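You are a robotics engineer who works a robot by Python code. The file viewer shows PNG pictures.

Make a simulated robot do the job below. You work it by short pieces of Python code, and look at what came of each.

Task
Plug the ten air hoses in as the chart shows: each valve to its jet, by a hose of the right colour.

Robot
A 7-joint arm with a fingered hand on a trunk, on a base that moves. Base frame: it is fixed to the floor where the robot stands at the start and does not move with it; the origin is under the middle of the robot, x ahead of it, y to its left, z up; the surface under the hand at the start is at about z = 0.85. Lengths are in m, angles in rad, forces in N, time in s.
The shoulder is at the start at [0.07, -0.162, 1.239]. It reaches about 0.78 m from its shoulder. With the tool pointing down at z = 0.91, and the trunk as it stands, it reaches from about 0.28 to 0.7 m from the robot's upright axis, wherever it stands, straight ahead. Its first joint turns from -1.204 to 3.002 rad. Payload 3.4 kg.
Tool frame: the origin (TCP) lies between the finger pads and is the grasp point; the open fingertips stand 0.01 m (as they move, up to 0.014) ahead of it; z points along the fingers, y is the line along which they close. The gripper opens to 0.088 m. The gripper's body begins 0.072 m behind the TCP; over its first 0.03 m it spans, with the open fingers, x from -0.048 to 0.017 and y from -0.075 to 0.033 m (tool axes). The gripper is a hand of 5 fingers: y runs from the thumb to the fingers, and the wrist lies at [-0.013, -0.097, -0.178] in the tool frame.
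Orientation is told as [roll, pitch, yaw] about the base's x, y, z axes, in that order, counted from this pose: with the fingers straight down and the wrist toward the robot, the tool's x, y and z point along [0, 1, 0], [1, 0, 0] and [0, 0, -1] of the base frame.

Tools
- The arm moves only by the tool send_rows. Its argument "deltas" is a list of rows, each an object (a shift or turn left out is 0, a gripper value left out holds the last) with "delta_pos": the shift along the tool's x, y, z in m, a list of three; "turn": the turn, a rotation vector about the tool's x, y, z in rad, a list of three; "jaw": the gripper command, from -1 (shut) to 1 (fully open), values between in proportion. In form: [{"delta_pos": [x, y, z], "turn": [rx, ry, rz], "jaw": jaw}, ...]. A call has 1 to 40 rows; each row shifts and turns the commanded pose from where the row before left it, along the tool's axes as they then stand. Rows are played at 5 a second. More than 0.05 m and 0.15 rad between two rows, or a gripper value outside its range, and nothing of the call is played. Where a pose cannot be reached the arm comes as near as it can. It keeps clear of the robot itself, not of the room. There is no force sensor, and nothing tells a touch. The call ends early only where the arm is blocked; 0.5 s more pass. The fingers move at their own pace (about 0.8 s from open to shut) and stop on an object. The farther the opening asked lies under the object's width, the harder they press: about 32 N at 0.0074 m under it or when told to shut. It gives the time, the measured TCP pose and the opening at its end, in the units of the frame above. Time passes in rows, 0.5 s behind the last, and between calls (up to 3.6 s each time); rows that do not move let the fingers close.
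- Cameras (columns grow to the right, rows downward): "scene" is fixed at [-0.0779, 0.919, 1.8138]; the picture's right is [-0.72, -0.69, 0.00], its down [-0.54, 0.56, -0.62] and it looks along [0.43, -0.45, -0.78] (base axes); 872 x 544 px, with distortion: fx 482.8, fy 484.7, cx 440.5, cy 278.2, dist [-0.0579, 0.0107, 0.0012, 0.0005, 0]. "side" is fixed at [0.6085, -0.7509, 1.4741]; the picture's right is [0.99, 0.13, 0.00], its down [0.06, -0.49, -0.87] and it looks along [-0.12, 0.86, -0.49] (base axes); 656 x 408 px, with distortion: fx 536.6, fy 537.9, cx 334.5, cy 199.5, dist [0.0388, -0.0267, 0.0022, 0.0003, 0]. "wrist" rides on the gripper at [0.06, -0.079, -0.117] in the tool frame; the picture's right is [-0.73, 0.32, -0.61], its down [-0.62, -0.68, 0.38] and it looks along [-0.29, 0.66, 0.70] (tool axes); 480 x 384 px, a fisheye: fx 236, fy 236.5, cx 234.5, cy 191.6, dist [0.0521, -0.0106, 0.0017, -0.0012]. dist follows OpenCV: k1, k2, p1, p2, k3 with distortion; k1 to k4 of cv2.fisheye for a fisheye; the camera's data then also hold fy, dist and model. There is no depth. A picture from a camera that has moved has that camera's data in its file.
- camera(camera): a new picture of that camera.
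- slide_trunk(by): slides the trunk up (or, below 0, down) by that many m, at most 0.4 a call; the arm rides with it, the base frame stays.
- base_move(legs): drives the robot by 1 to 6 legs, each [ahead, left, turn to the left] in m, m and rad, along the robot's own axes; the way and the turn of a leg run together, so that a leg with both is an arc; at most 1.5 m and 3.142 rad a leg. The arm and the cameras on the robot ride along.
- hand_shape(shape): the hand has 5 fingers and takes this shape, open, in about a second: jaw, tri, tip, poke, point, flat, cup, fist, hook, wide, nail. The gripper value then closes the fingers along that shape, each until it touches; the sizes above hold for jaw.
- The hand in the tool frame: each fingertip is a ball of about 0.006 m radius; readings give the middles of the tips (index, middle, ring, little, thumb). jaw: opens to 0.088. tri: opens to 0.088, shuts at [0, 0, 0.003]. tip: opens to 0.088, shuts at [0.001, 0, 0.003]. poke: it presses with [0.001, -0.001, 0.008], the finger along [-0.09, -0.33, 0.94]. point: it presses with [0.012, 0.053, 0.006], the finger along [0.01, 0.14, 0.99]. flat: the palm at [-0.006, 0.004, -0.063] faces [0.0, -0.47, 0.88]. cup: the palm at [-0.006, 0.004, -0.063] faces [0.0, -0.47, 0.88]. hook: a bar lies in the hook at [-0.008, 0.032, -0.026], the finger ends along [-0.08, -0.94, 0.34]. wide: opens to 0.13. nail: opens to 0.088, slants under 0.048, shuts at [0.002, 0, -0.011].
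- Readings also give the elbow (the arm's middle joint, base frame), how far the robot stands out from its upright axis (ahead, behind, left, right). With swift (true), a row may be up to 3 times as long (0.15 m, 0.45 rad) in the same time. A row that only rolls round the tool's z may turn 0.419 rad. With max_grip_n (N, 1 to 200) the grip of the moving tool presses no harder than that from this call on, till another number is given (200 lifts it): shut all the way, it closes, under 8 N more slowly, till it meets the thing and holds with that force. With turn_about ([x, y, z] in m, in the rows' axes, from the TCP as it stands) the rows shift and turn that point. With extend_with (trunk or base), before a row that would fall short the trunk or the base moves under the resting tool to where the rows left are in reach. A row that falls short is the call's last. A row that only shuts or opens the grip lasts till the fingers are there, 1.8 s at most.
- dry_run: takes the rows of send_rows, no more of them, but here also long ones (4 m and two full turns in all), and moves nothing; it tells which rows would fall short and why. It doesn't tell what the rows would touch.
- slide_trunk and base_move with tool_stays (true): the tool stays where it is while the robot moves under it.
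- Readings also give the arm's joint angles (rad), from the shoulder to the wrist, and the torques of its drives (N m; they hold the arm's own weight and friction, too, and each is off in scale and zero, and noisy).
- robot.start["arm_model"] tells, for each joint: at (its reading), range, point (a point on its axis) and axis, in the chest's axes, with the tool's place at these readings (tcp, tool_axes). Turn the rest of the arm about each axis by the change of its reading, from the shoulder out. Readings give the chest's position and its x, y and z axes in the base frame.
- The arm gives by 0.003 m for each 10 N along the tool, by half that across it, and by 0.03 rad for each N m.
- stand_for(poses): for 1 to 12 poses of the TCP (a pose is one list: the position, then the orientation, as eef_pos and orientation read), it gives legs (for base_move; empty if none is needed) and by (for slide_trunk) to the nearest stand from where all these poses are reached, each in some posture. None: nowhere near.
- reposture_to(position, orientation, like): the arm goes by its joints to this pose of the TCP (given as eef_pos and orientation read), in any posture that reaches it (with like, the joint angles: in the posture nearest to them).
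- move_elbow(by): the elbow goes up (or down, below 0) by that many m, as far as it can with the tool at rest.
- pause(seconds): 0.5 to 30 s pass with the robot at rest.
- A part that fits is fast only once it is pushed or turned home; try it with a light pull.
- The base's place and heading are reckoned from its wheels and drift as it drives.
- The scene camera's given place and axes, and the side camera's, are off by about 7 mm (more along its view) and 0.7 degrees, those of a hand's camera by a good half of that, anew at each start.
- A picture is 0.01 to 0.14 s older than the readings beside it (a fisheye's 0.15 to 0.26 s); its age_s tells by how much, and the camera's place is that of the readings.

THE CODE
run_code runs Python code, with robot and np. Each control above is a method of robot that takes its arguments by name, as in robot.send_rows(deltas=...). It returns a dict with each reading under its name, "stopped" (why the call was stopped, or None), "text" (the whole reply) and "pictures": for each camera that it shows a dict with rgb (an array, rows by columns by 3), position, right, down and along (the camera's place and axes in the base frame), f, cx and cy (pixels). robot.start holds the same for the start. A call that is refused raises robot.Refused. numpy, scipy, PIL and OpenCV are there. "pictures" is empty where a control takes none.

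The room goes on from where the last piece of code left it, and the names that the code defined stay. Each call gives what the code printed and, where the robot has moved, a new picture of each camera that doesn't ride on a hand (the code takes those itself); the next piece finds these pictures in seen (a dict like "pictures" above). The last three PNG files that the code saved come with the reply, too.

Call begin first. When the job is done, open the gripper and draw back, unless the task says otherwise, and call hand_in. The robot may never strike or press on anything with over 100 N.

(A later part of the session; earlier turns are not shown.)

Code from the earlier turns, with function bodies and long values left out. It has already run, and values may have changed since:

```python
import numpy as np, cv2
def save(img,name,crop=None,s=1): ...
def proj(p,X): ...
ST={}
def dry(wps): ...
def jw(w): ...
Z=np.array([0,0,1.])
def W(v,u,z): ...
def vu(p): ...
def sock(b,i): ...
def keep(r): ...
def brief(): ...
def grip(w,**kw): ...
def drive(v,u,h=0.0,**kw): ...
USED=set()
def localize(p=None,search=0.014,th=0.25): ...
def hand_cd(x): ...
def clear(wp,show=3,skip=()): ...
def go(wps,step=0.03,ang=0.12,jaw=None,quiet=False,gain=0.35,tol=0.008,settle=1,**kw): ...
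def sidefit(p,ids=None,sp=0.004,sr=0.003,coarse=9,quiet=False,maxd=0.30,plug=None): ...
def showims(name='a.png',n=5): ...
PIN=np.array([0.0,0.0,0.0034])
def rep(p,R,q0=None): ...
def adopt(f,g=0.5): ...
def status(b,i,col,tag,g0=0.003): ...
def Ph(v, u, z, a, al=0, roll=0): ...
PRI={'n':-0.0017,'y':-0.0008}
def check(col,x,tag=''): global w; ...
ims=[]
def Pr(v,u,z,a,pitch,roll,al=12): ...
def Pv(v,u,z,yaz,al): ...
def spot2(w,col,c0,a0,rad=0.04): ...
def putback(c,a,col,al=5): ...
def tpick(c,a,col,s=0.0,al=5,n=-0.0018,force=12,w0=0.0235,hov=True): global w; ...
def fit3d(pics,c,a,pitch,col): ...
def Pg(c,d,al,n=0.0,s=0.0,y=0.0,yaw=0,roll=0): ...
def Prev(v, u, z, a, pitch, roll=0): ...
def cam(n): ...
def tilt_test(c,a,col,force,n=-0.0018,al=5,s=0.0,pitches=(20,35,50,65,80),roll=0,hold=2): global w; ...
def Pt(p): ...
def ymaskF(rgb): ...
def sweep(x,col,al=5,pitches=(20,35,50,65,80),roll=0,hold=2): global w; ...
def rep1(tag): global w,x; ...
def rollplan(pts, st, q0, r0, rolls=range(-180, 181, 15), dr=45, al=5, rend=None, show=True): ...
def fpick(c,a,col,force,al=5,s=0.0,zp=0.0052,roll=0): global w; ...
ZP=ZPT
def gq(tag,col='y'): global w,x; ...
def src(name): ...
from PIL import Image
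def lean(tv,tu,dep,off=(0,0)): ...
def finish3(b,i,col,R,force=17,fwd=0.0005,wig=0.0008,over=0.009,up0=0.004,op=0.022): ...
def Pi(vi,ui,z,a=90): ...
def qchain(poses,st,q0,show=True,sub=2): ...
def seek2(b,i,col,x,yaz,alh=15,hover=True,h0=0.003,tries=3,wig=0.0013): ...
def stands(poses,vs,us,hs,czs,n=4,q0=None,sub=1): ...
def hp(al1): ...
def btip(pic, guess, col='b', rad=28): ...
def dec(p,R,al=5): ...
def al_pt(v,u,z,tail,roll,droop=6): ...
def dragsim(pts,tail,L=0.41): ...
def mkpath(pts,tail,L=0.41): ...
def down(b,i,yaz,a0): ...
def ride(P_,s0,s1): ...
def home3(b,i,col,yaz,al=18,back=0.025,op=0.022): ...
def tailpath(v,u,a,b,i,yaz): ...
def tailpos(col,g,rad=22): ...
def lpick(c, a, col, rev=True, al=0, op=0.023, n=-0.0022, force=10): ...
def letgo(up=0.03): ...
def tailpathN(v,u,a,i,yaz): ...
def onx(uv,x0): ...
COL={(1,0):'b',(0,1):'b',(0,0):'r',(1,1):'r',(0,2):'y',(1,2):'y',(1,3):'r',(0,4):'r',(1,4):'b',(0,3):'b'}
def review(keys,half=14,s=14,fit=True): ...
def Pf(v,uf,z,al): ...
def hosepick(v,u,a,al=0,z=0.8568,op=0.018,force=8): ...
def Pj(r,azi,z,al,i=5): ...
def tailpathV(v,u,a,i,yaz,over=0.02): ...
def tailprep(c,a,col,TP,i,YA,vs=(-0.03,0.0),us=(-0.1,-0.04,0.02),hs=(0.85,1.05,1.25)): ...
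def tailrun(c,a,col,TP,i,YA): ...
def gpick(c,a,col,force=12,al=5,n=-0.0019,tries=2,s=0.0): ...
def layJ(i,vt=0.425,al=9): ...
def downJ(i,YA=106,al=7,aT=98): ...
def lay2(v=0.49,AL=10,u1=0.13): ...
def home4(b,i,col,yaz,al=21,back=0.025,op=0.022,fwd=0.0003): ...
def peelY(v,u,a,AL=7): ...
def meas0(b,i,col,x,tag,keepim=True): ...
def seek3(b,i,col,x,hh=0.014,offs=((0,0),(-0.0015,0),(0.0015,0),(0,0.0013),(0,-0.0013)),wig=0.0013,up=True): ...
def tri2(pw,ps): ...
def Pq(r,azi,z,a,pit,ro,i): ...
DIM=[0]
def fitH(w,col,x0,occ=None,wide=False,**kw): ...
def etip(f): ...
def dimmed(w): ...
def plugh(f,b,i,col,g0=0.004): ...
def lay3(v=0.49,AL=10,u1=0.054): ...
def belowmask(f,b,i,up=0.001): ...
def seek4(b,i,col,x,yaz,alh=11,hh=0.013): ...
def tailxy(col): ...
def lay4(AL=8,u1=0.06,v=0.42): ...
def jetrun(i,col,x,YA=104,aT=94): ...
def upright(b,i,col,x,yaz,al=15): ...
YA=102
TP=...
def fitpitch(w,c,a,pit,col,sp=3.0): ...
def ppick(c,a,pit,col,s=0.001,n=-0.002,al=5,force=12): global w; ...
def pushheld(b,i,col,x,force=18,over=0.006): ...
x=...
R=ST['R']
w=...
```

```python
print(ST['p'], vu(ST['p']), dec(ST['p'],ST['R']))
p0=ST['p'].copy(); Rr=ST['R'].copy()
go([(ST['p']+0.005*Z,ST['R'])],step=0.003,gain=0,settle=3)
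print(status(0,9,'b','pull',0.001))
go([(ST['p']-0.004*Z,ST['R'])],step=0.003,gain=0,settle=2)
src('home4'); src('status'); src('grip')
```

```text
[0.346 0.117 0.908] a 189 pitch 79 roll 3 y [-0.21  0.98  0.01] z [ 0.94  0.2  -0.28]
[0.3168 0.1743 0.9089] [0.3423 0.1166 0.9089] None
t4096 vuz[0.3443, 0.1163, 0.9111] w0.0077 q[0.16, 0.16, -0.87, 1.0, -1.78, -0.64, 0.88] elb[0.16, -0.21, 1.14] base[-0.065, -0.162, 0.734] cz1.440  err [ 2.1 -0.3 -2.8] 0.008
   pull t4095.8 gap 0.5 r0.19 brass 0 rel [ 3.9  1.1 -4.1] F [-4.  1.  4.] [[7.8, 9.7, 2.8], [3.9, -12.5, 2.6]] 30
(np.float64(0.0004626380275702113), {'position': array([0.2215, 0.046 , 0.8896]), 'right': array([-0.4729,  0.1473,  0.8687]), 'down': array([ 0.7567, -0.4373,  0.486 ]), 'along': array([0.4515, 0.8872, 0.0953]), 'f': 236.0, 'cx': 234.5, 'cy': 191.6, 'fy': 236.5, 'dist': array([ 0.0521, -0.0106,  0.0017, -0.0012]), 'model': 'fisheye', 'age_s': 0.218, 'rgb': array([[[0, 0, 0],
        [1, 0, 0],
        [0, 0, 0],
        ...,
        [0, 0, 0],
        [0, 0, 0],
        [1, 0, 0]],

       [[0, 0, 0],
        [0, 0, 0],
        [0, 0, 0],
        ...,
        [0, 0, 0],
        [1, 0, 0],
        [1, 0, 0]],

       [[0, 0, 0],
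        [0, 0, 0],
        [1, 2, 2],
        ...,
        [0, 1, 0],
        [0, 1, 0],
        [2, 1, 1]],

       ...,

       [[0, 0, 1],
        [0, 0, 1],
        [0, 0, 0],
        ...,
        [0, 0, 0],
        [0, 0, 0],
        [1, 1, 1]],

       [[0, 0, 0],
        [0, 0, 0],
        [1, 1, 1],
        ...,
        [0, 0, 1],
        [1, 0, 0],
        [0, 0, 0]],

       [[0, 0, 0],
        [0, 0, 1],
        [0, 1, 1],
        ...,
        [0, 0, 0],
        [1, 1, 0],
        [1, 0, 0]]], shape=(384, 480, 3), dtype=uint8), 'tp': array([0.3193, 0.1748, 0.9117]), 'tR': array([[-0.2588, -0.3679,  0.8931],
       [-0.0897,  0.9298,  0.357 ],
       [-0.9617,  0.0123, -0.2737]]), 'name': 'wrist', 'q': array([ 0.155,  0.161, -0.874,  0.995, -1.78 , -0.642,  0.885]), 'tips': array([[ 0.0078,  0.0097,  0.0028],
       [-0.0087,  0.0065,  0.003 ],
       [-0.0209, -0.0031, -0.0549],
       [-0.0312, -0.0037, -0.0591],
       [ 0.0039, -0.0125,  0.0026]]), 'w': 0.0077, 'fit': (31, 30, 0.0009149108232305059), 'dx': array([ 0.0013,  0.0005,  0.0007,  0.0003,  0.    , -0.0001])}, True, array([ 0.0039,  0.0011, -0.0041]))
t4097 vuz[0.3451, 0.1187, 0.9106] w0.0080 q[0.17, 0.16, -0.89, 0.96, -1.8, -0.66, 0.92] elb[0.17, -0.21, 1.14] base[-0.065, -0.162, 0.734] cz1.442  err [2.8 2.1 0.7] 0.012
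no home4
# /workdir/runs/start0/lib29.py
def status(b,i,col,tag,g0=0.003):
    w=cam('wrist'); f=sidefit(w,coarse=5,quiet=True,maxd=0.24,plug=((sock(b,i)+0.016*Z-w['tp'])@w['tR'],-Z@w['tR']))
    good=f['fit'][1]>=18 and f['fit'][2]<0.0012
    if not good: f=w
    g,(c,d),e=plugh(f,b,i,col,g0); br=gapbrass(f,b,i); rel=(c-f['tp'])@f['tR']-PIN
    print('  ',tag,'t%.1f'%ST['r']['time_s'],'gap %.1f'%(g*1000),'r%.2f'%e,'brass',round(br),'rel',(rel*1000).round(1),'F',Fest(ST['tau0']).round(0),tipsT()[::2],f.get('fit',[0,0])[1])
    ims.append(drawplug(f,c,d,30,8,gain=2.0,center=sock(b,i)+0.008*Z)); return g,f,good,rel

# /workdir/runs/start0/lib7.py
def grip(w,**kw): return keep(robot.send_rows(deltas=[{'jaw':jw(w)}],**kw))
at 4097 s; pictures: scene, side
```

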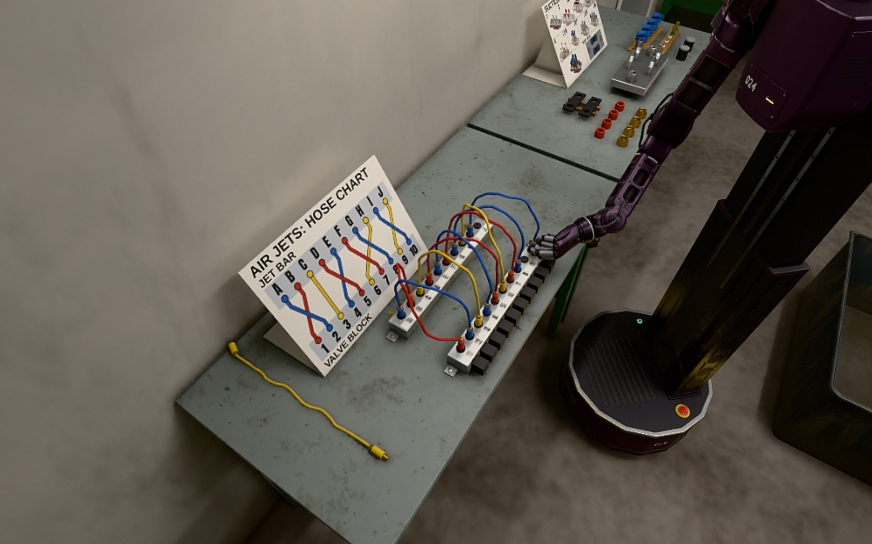

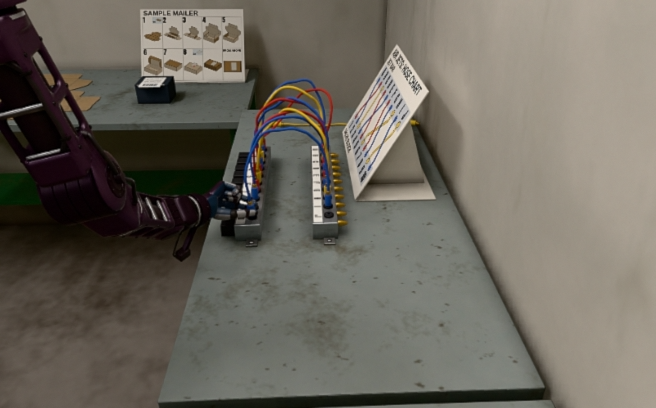

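```python
grip(0.014); grip(0.022)
zh=ST['R'][:,2].copy(); zh[2]=0; zh/=np.linalg.norm(zh)
go([(ST['p']-0.008*zh+0.007*Z,ST['R'])],step=0.005,gain=0)
go([(ST['p']-0.035*zh+0.022*Z,ST['R'])],step=0.01,gain=0)
r_=status(0,9,'b','free',0.0)
USED.add((0,9)); COL[(0,9)]='b'
showims('v10')
w=cam('wrist'); save(w['rgb'],'w') if False else None
from PIL import Image
Image.fromarray(w['rgb']).resize((960,768),Image.LANCZOS).save('wbig.png')
```

```text
t4100 vuz[0.3351, 0.1157, 0.9147] w0.0232 q[0.13, 0.16, -0.87, 1.04, -1.77, -0.64, 0.85] elb[0.16, -0.22, 1.14] base[-0.065, -0.162, 0.734] cz1.440  err [ 0.7  0.8 -2.2] 0.007
t4101 vuz[0.3002, 0.1073, 0.9397] w0.0232 q[0.0, 0.17, -0.81, 1.26, -1.69, -0.63, 0.63] elb[0.13, -0.24, 1.13] base[-0.065, -0.162, 0.734] cz1.440  err [-0.  -0.2  0.8] 0.009
   free t4101.2 gap -0.1 r0.14 brass 0 rel [16.9 -0.6 47. ] F [-3. -2.  1.] [[7.5, 17.1, 3.4], [-0.1, -18.1, 2.0]] 25
Traceback (most recent call last):
  File "code523", line 7, in <module>
    showims('v10')
    ~~~~~~~^^^^^^^
ValueError: unknown file extension:
at 4101 s; pictures: scene, side
```

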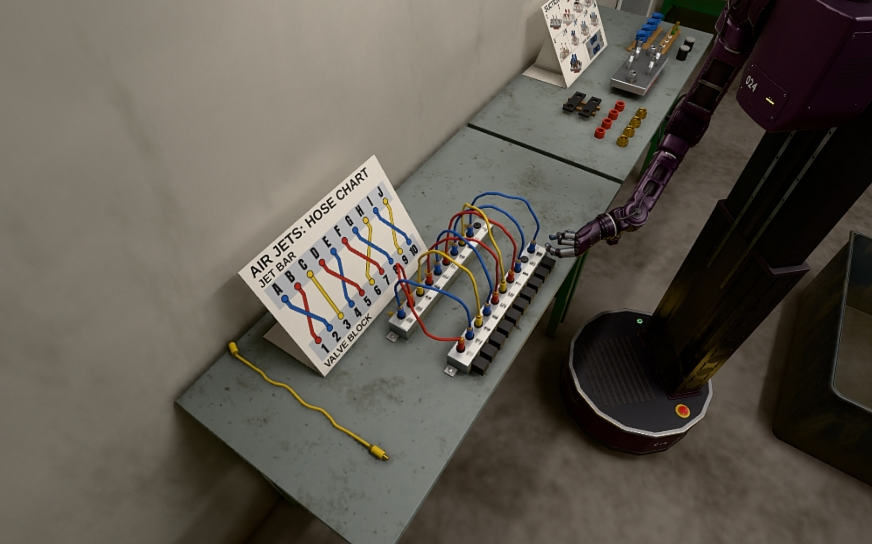

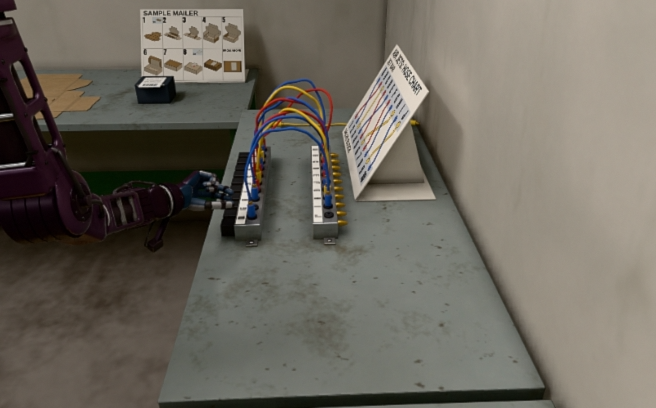

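```python
showims('v10.png')
from PIL import Image
w=cam('wrist')
Image.fromarray(w['rgb']).resize((960,768),Image.LANCZOS).save('wbig.png')
import glob,re
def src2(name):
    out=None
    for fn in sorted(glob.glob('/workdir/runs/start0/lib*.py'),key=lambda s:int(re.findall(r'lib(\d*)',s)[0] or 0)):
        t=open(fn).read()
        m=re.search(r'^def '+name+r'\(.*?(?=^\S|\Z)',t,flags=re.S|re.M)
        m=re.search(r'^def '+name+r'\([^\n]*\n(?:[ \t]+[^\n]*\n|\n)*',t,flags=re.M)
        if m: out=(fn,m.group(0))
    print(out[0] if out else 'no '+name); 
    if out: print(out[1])
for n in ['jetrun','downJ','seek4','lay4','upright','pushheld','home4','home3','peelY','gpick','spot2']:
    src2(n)
```

```text
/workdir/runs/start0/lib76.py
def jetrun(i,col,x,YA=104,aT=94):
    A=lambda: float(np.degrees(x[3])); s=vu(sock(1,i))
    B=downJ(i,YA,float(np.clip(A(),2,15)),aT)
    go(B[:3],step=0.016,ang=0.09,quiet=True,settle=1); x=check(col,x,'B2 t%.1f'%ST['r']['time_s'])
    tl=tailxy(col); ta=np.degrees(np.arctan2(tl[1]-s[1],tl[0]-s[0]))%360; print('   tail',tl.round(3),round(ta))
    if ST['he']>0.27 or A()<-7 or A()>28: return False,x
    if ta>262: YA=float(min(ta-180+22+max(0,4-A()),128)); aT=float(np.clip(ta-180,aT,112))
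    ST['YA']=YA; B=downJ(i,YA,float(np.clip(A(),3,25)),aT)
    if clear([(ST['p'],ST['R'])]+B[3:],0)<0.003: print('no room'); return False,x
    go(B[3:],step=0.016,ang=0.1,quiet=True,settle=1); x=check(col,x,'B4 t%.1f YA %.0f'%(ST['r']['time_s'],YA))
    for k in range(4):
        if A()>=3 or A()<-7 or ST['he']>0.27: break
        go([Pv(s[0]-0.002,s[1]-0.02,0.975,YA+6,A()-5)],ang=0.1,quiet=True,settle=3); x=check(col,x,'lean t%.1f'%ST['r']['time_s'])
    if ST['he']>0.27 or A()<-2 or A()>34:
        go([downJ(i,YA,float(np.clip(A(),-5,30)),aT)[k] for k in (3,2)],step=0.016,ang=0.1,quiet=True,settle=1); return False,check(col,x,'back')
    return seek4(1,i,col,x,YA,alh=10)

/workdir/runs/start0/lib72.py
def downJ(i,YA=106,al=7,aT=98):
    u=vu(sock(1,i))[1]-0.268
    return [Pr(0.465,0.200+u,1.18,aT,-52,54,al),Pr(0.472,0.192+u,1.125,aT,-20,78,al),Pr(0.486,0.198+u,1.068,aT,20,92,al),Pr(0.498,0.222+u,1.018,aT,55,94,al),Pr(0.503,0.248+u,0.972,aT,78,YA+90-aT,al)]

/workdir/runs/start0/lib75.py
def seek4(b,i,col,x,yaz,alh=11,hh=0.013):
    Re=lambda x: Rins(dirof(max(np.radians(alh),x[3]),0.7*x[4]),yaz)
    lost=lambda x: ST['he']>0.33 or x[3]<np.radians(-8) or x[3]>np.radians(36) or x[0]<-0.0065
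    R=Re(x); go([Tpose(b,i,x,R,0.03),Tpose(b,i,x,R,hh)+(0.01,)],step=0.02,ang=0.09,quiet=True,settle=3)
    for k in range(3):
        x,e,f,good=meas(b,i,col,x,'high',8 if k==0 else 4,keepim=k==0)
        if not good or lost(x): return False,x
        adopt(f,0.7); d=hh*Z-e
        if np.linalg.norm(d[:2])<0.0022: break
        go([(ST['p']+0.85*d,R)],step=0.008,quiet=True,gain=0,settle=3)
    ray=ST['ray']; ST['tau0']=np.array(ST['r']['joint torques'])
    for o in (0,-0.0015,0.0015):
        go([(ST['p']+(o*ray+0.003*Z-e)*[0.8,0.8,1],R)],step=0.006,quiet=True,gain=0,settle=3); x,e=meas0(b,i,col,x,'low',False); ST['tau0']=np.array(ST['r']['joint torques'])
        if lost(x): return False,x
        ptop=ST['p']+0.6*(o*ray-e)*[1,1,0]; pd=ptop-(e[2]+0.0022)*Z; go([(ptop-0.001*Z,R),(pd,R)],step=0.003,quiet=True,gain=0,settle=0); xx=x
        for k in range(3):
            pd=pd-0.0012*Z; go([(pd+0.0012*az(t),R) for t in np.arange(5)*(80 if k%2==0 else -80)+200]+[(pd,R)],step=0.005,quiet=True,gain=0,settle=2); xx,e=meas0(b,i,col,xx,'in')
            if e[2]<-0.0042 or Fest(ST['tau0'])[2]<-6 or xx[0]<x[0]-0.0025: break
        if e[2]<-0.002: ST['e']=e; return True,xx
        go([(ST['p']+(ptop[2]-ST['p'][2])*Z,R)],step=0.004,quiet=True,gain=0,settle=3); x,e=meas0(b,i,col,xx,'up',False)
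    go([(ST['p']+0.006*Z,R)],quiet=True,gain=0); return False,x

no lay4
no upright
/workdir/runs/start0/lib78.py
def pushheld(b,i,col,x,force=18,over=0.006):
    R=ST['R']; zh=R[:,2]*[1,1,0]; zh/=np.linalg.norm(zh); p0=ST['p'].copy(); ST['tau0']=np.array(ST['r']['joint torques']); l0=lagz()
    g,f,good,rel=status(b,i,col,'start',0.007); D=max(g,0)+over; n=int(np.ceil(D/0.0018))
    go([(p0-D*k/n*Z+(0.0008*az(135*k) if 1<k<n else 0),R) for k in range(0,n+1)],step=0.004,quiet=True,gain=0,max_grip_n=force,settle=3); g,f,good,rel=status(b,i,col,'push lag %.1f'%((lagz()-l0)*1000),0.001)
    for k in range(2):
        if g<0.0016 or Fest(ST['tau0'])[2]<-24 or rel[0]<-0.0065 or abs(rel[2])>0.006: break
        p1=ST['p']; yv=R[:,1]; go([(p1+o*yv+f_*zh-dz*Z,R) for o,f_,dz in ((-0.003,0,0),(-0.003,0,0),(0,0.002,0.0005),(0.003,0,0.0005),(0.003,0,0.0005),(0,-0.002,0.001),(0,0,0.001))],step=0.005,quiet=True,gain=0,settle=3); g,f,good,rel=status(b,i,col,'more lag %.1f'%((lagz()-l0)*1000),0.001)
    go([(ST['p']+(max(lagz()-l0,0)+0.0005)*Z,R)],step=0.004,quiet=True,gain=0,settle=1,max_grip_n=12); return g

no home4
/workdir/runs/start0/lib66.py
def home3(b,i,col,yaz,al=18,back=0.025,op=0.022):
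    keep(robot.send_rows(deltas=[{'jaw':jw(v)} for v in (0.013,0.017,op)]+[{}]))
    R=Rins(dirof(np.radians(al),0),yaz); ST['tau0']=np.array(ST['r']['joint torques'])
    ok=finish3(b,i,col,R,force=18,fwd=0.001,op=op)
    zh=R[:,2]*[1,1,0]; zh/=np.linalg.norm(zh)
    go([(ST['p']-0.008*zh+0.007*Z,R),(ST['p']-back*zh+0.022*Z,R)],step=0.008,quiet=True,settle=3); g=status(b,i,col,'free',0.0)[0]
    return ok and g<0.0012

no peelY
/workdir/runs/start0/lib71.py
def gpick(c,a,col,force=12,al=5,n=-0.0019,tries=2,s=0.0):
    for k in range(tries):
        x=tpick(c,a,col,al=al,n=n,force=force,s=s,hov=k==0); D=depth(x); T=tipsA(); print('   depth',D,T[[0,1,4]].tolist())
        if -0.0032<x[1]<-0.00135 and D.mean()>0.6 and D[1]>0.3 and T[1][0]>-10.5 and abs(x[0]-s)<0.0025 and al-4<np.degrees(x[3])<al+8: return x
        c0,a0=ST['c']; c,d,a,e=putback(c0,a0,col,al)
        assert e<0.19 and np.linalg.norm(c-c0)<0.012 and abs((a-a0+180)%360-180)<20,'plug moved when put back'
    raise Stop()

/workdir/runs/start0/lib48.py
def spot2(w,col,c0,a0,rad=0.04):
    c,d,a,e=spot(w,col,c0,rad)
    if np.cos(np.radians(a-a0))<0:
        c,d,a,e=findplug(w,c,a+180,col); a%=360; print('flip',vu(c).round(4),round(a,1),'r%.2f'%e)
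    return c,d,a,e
at 4101 s; pictures: v10.png, wbig.png
```

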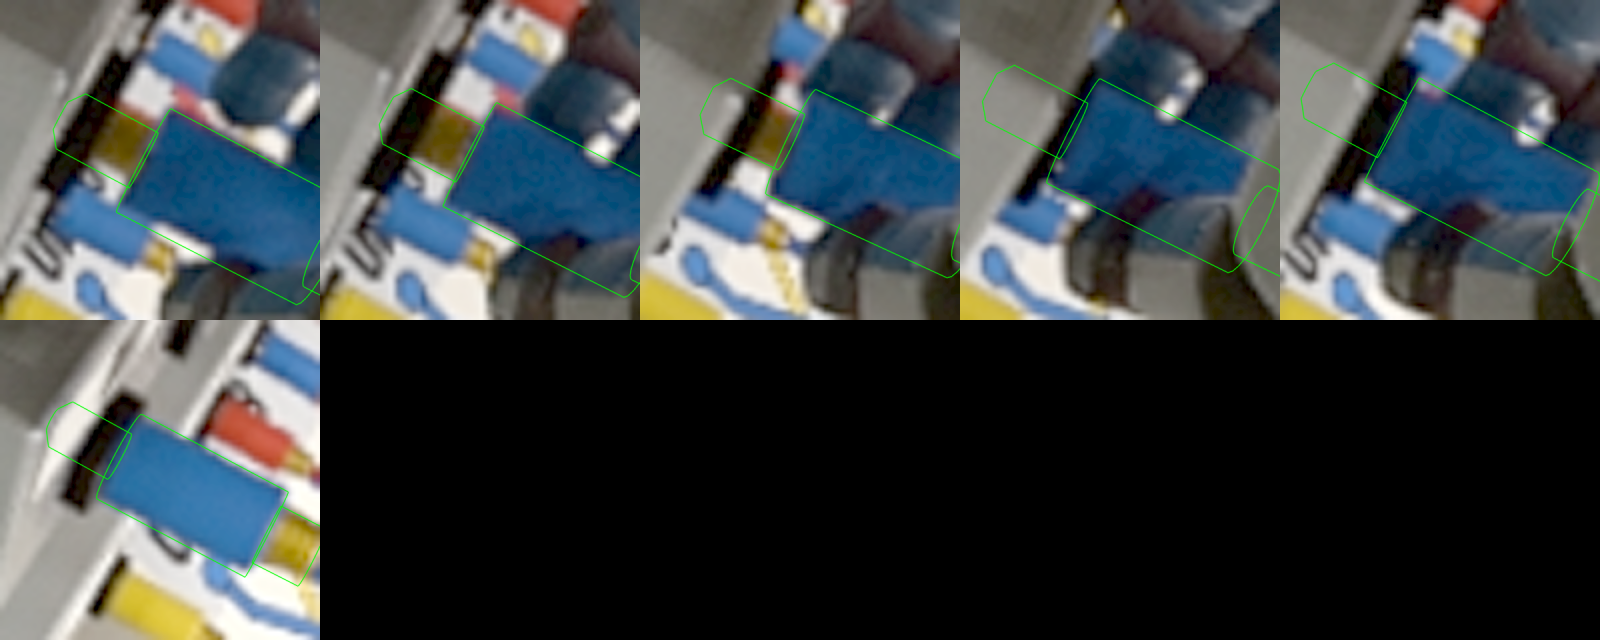

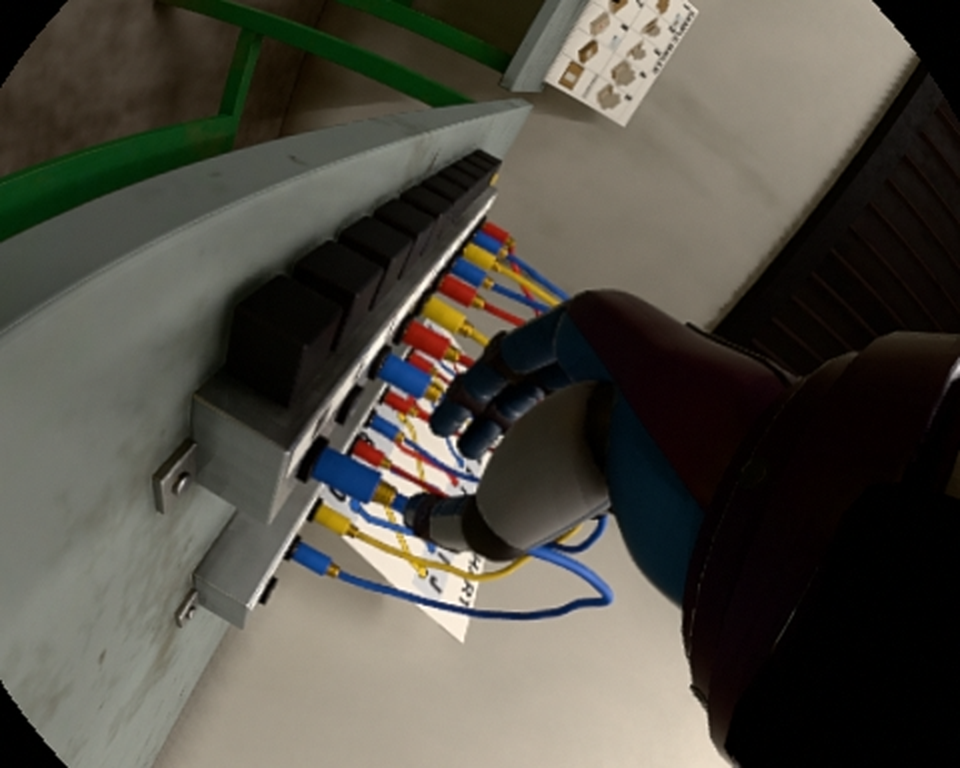

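```python
sc=cam('scene'); sd=cam('side')
Image.fromarray(sc['rgb'][170:390,370:620]).resize((1250,1100),Image.LANCZOS).save('a.png')
Image.fromarray(sd['rgb'][60:260,200:400]).resize((1000,1000),Image.LANCZOS).save('b.png')
for nm,p in (('sc',sc),('sd',sd)):
    for z in (1.0,1.03,1.06,1.09):
        print(nm,z,[proj(p,W(0.424,u,z)[None])[0].round(0).tolist() for u in (0.10,0.135,0.17)])
```

```text
/workdir/runs/start0/lib70.py
/workdir/runs/start0/lib70.py
/workdir/runs/start0/lib70.py
sc 1.0 [[510.0, 203.0], [503.0, 211.0], [496.0, 220.0]]
sc 1.03 [[511.0, 194.0], [505.0, 202.0], [497.0, 211.0]]
sc 1.06 [[513.0, 184.0], [506.0, 193.0], [498.0, 201.0]]
sc 1.09 [[514.0, 174.0], [507.0, 183.0], [500.0, 191.0]]
sd 1.0 [[288.0, 174.0], [288.0, 166.0], [289.0, 159.0]]
sd 1.03 [[287.0, 160.0], [288.0, 152.0], [288.0, 145.0]]
sd 1.06 [[287.0, 146.0], [287.0, 138.0], [288.0, 132.0]]
sd 1.09 [[286.0, 131.0], [287.0, 124.0], [287.0, 118.0]]
at 4101 s; pictures: a.png, b.png
```

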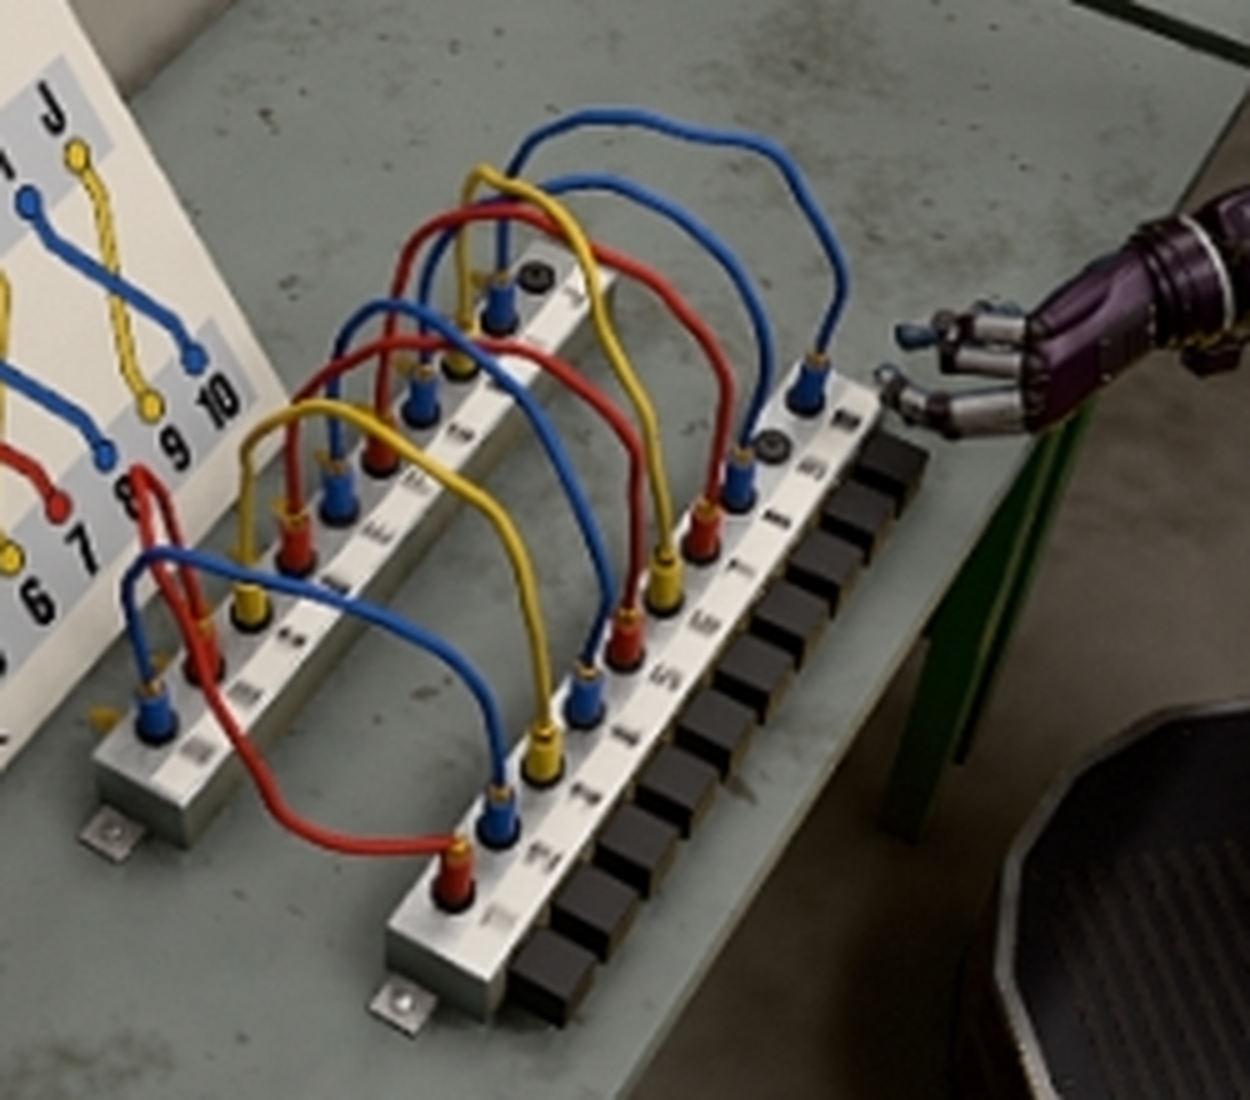

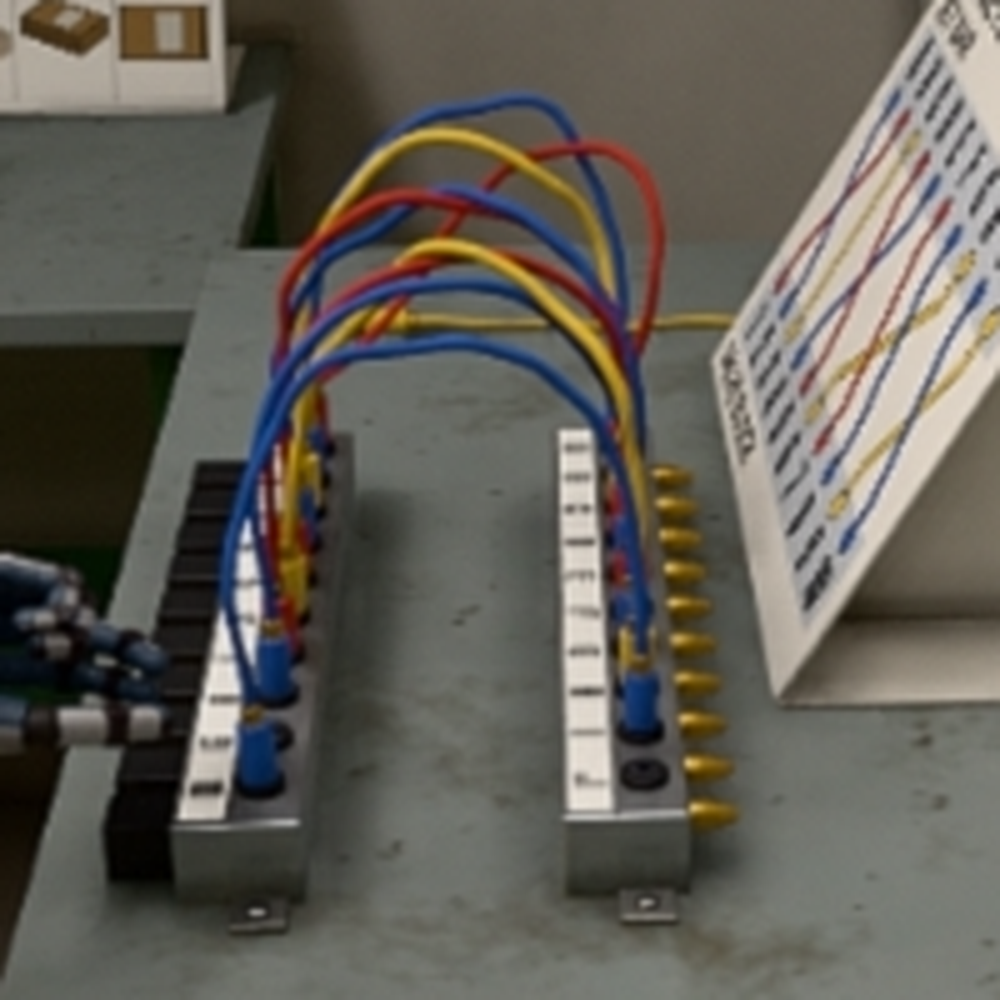

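```python
wp=[Pv(0.285,0.09,0.99,100,22),Pv(0.29,0.07,1.08,100,28),Pv(0.30,0.06,1.17,100,30)]
print(dry(wp).split('fingertips')[0]); clear([(ST['p'],ST['R'])]+wp,3)
go(wp,quiet=True); print(brief())
```

```text
every row is in reach

clear [('coil', 47, 'idip', '0/18'), ('valve', 48, 'thip', '0/18'), ('plug0_9', 54, 'thip', '0/18')]
t4104 vuz[0.2986, 0.0612, 1.1705] w0.0232 q[0.0, 0.37, -0.7, 2.44, -0.4, -1.24, -0.58] elb[0.18, -0.29, 1.15] base[-0.065, -0.162, 0.734] cz1.440
at 4104 s; pictures: scene, side
```

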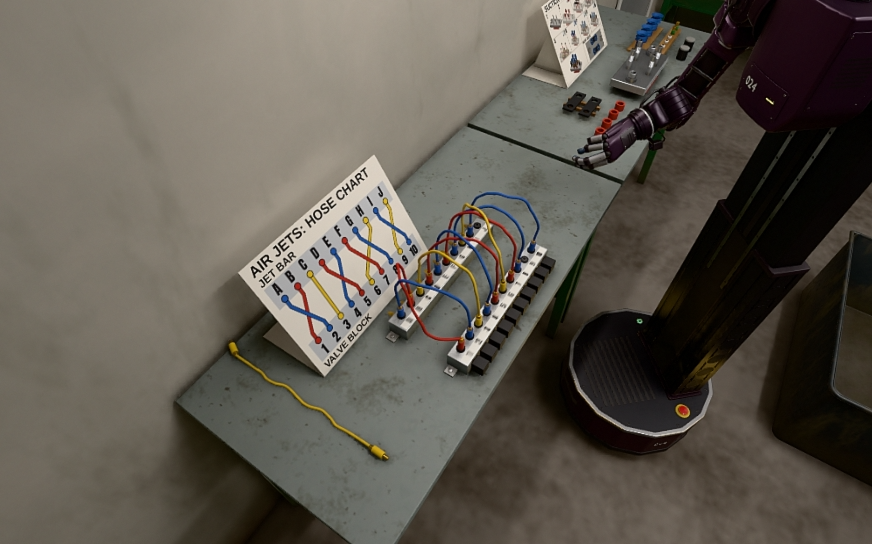

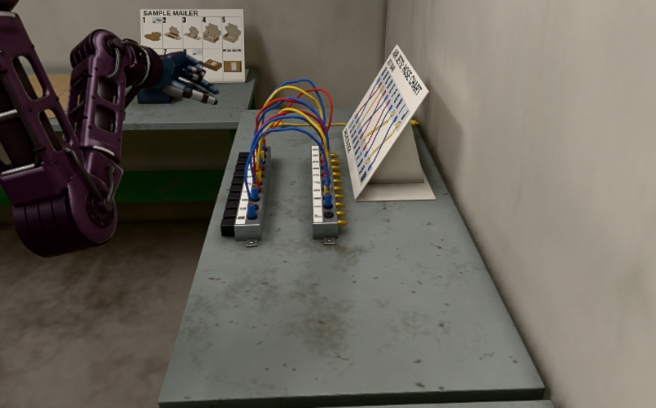

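```python
drive(-0.10,0.50,0.72)
v,u=0.370,0.726
rep(*Ph(v+0.035,u,1.03,180,5),q0=[0.85,0.5,-1.9,1.0,-0.2,0.2,1.5])
go([Ph(v+0.02,u,0.93,180,5)],quiet=True,settle=3,jaw=jw(0.027))
w=localize(cam('wrist'),0.025); c,d,a,e=spot2(w,'y',W(v,u,ZP),180,0.04)
save(w['rgb'],'a.png',None,1.5); print(brief(), DIM, PRI)
```

```text
drive t4108 vuz[0.2638, 0.692, 1.1693] w0.0232 q[0.0, 0.37, -0.7, 2.44, -0.4, -1.24, -0.58] elb[0.14, 0.34, 1.15] base[-0.096, 0.477, 0.716] cz1.440 
like [ 1.35  0.67 -2.09  1.27 -0.91  0.34  2.41] 0.48
repost t4112 vuz[0.4054, 0.7267, 1.0345] w0.0232 q[1.38, 0.66, -2.13, 1.28, -0.85, 0.32, 2.38] elb[0.36, 0.44, 1.38] base[-0.096, 0.477, 0.716] cz1.438 
localize: too few sockets 0
spot [0.3713 0.7226 0.8578] 180.0 r0.10 1535
t4113 vuz[0.39, 0.7254, 0.9325] w0.0276 q[1.03, 0.52, -1.89, 0.94, -0.78, 0.35, 2.08] elb[0.33, 0.46, 1.29] base[-0.096, 0.477, 0.716] cz1.438  [0] {'n': np.float64(-0.0017716508159184047), 'y': np.float64(-0.0006), 'al': np.float64(0.04961071024816943), 'be': np.float64(-0.016743480508094023)}
at 4113 s; pictures: scene, side, a.png
```

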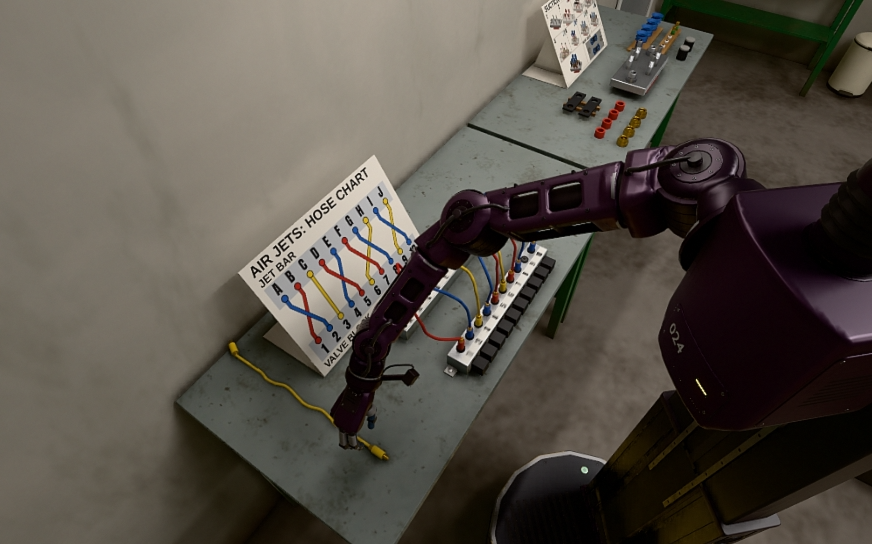

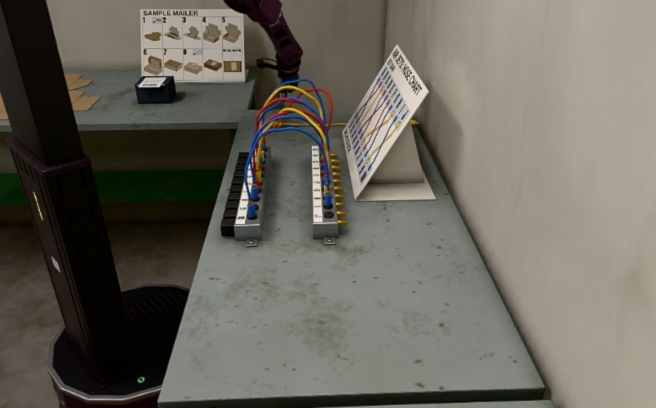

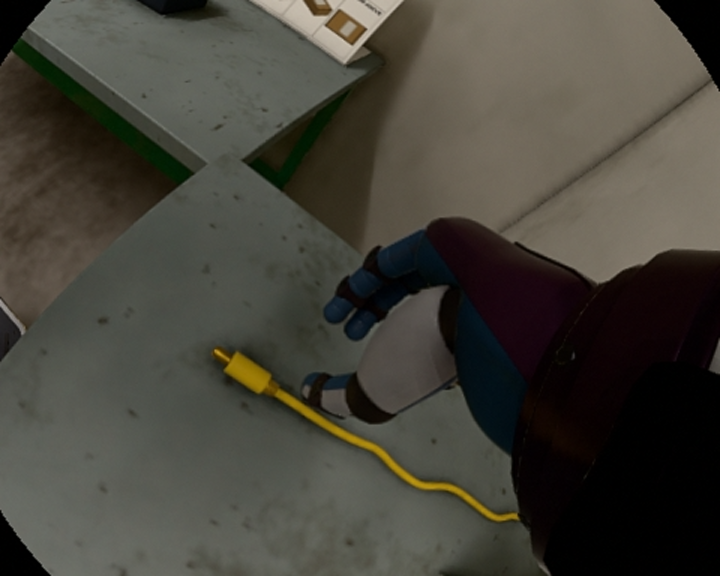

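```python
v,u,_=vu(c)
pk=peelY(v,u+0.02,a)[:7]; pk[0]=Ph(v,u,ZP,a,5); pk[1]=Pr(v+0.01,u+0.004,0.93,180,-14,0,7); pk[2]=Pr(v+0.035,u+0.012,1.03,180,-33,20,7)
HI=[Pr(0.55,0.77,1.45,180,-89,86,9),Pr(0.49,0.79,1.575,180,-89,76,9)]
clear(pk+HI,3)
print(dry(pk+HI))
```

```text
clear [('table', 15, 'thip', '0/62'), ('wall', 93, 'ipip', '40/62'), ('chart', 125, 'lmcp', '32/62')]
would fall short: row 3, 4 (row 3: the arm is stretched; short by 0.017 m and 0.087 rad; another posture of the arm reaches the last pose; with extend_with the robot looks for a place from which the rows are in reach)
fingertips at the last pose, as now bent (base frame): [[0.372, 0.87, 1.582], [0.372, 0.873, 1.568], [0.367, 0.82, 1.546], [0.368, 0.816, 1.535], [0.336, 0.855, 1.574]]
at 4113 s; pictures: scene, side
```

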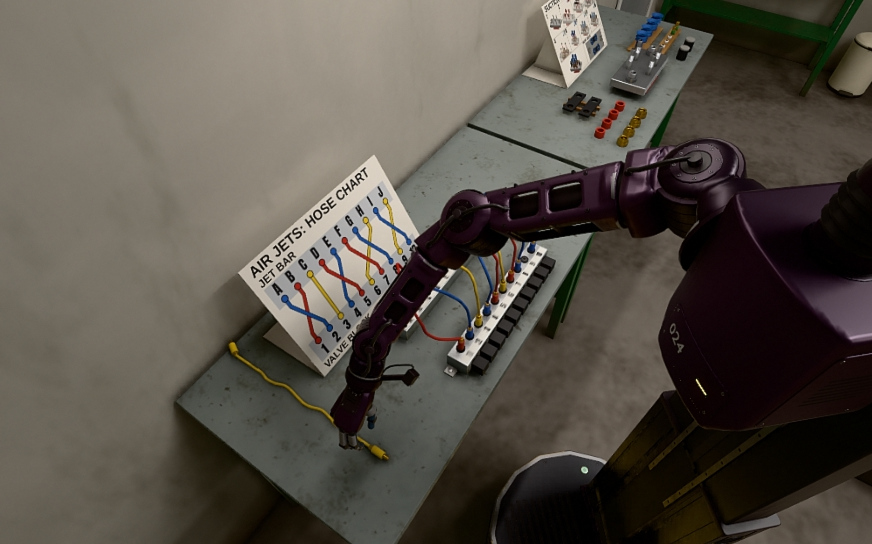

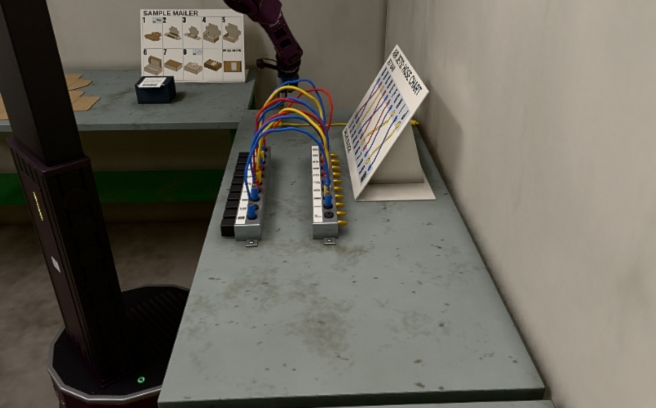

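```python
drive(-0.085,0.515,0.72,tool_stays=True)
w=cam('wrist'); c,d,a,e=spot2(w,'y',c,180,0.04)
v,u,_=vu(c)
pk=peelY(v,u+0.015,a)[:7]; pk[0]=Ph(v,u,ZP,a,5); pk[1]=Pr(v+0.01,u+0.004,0.93,180,-14,0,7); pk[2]=Pr(v+0.035,u+0.008,1.03,180,-33,20,7)
print(dry(pk+HI))
```

```text
drive t4115 vuz[0.3905, 0.7256, 0.9328] w0.0276 q[1.05, 0.65, -1.95, 1.13, -0.8, 0.26, 2.1] elb[0.35, 0.46, 1.3] base[-0.086, 0.517, 0.716] cz1.440 
spot [0.3708 0.7215 0.8578] 180.3 r0.11 1549
every row is in reach
fingertips at the last pose, as now bent (base frame): [[0.373, 0.871, 1.582], [0.373, 0.873, 1.569], [0.367, 0.821, 1.547], [0.368, 0.816, 1.536], [0.337, 0.856, 1.575]]
at 4115 s; pictures: scene, side
```

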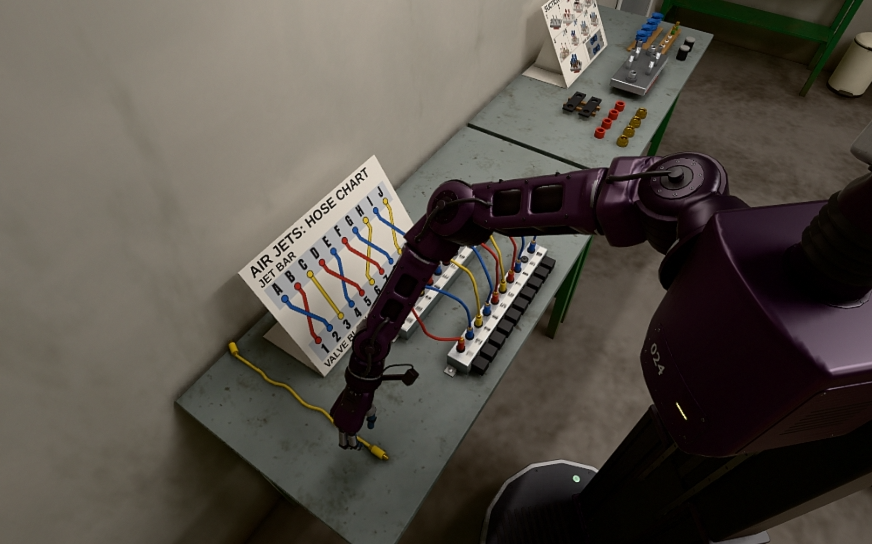

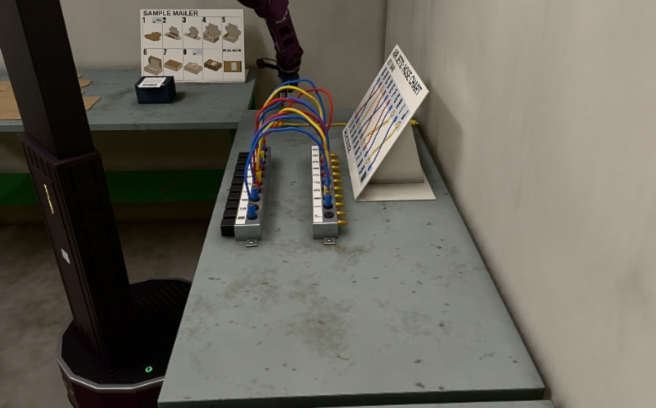

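```python
ims.clear()
x=gpick(c,a,'y',al=5)
go(pk[1:4],step=0.02,ang=0.09,quiet=True,settle=1); x=check('y',x,'p3')
if ST['he']<0.27:
    go(pk[4:],step=0.02,ang=0.09,quiet=True,settle=2); x=check('y',x,'p6')
print(brief()); showims('a.png')
```

```text
plug [0.3702 0.7209 0.8578] 180.3 res 0.109 moved [-0.7 -0.6 -0. ]
   down [-0.6 -0.9  0.9] [ 4.9 -1.3] r0.12
   down [ 0.2 -1.5  0.3] [ 4.9 -1.2] r0.11
   down [ 0.5 -1.8 -0.7] [ 4.9 -1.1] r0.12
   shut [ 0.7 -1.   1.1] [4.9 0.4] r0.12 tips y -0.3 0.0112
   lifted [ 0.6 -0.8  1.1] [5.4 0.7] r0.11 ty -0.1 w 0.0098
   depth [ 0.2  0.7 -1.2] [[8.1, 11.8, 3.8], [-8.1, 12.1, 2.8], [-0.3, -12.2, 1.6]]
spot [0.3703 0.724  0.8578] 179.3 r0.11 1516
   down [ 0.3 -1.   0. ] [ 5.1 -1. ] r0.12
   down [ 0.3 -1.5 -0.1] [ 5.1 -1.2] r0.12
   down [-0.2 -0.2  0.7] [ 5.  -1.6] r0.12
   down [-0.3 -0.2  1.6] [ 4.9 -1.5] r0.12
   shut [-0.5 -1.   0.2] [ 5.  -3.4] r0.12 tips y -0.4 0.0099
   lifted [-0.8 -0.4  0.2] [ 5.3 -2.3] r0.10 ty -0.7 w 0.009
   depth [-0.7  0.4 -0.5] [[7.8, 9.9, 3.2], [-8.3, 11.4, 2.8], [-0.8, -12.1, 2.6]]
spot [0.3719 0.7247 0.8578] 183.0 r0.11 1477
Traceback (most recent call last):
  File "code531", line 2, in <module>
    x=gpick(c,a,'y',al=5)
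Stop
at 4141 s; pictures: scene, side
```

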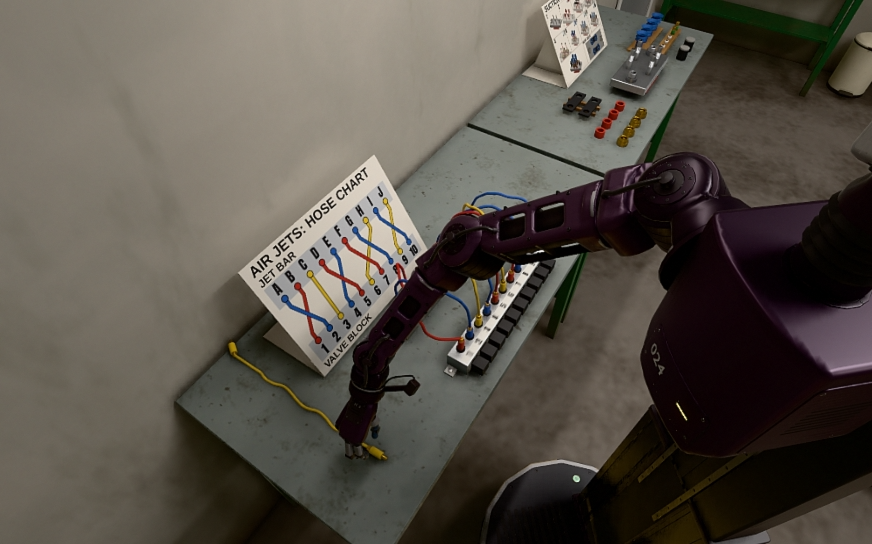

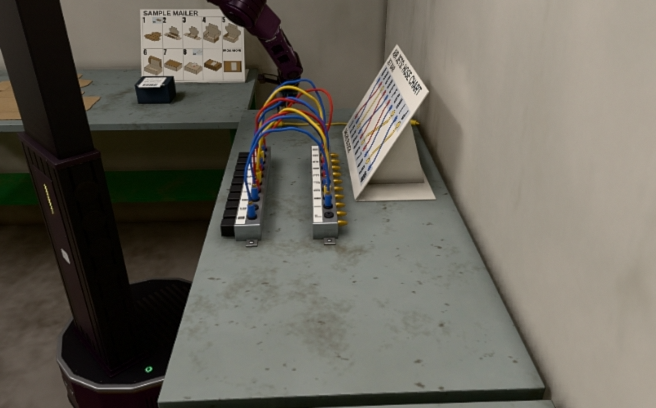

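```python
print(brief()); showims('a.png')
```

```text
    if e2>0.2 or abs(xq[2]-yt)>0.002:
        PRI['n'],PRI['y'],PRI['be'],PRI['al']=xp[1],yt,-0.05,xp[3]; xh=fitH(w,col,np.array([xp[0],xp[1],yt,xp[3],-0.05]),wide=True); print('   in-hand fit',fx(xh),'r%.2f'%ST['he'])
        if ST['he']<0.2 and abs(xh[3]-xp[3])<0.13 and ST['r']['grip_width']>0.007: xq=xh.copy(); xq[1]=0.5*(xh[1]+xp[1]); e2=ST['he']; ST['c']=(c1,a1)
    if e2>0.2 or abs(xq[2]-yt)>0.002: ims.append(showhand(w,*hand_cd(xq),40,4)); print('plug rose or moved on closing'); raise Stop()
    PRI['n'],PRI['y'],PRI['be']=xq[1],np.clip(xq[2],yt-0.0007,yt+0.0007),0.7*xq[4]
    go([(ST['p']+0.004*Z,ST['R']),(ST['p']+0.016*Z,ST['R'])],step=0.006,max_grip_n=force,quiet=True,settle=3,gain=0)
    x=check(col,xq,'lifted'); PRI['al']=x[3]; ST['x']=x
    if ST['he']>0.22: print('grip not clear'); raise Stop()
    return x

/workdir/runs/start0/lib45.py
/workdir/runs/start0/lib48.py
t4141 vuz[0.3857, 0.7264, 0.8896] w0.0253 q[0.86, 0.55, -1.72, 0.87, -0.75, 0.4, 1.85] elb[0.32, 0.47, 1.25] base[-0.086, 0.516, 0.718] cz1.438
at 4141 s; pictures: a.png
```

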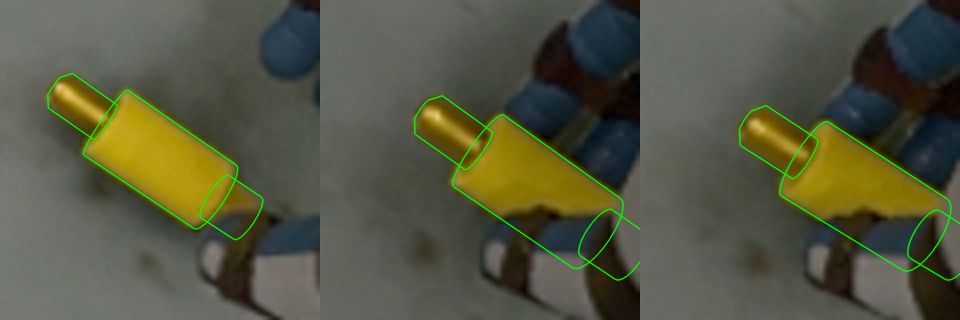

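```python
go([Ph(0.391,0.725,0.93,180,5)],quiet=True,settle=2,jaw=jw(0.027))
drive(-0.055,0.53,0.72,tool_stays=True)
w=cam('wrist'); c,d,a,e=spot2(w,'y',W(0.372,0.7247,ZP),183,0.04)
v,u,_=vu(c)
pk=peelY(v,u+0.015,a)[:7]; pk[0]=Ph(v,u,ZP,a,5); pk[1]=Pr(v+0.01,u+0.004,0.93,180,-14,0,7); pk[2]=Pr(v+0.035,u+0.008,1.03,180,-33,20,7)
print(dry(pk+HI).split('fingertips')[0]); print(dry([Ph(v,u,ZP-0.03,a,5)]).split('fingertips')[0])
```

```text
drive t4144 vuz[0.3932, 0.7248, 0.934] w0.0253 q[1.1, 0.7, -2.09, 1.3, -0.82, 0.11, 2.18] elb[0.38, 0.47, 1.31] base[-0.056, 0.529, 0.72] cz1.439 
spot [0.372  0.7245 0.8578] 182.4 r0.11 1507
every row is in reach

every row is in reach
at 4144 s; pictures: scene, side
```

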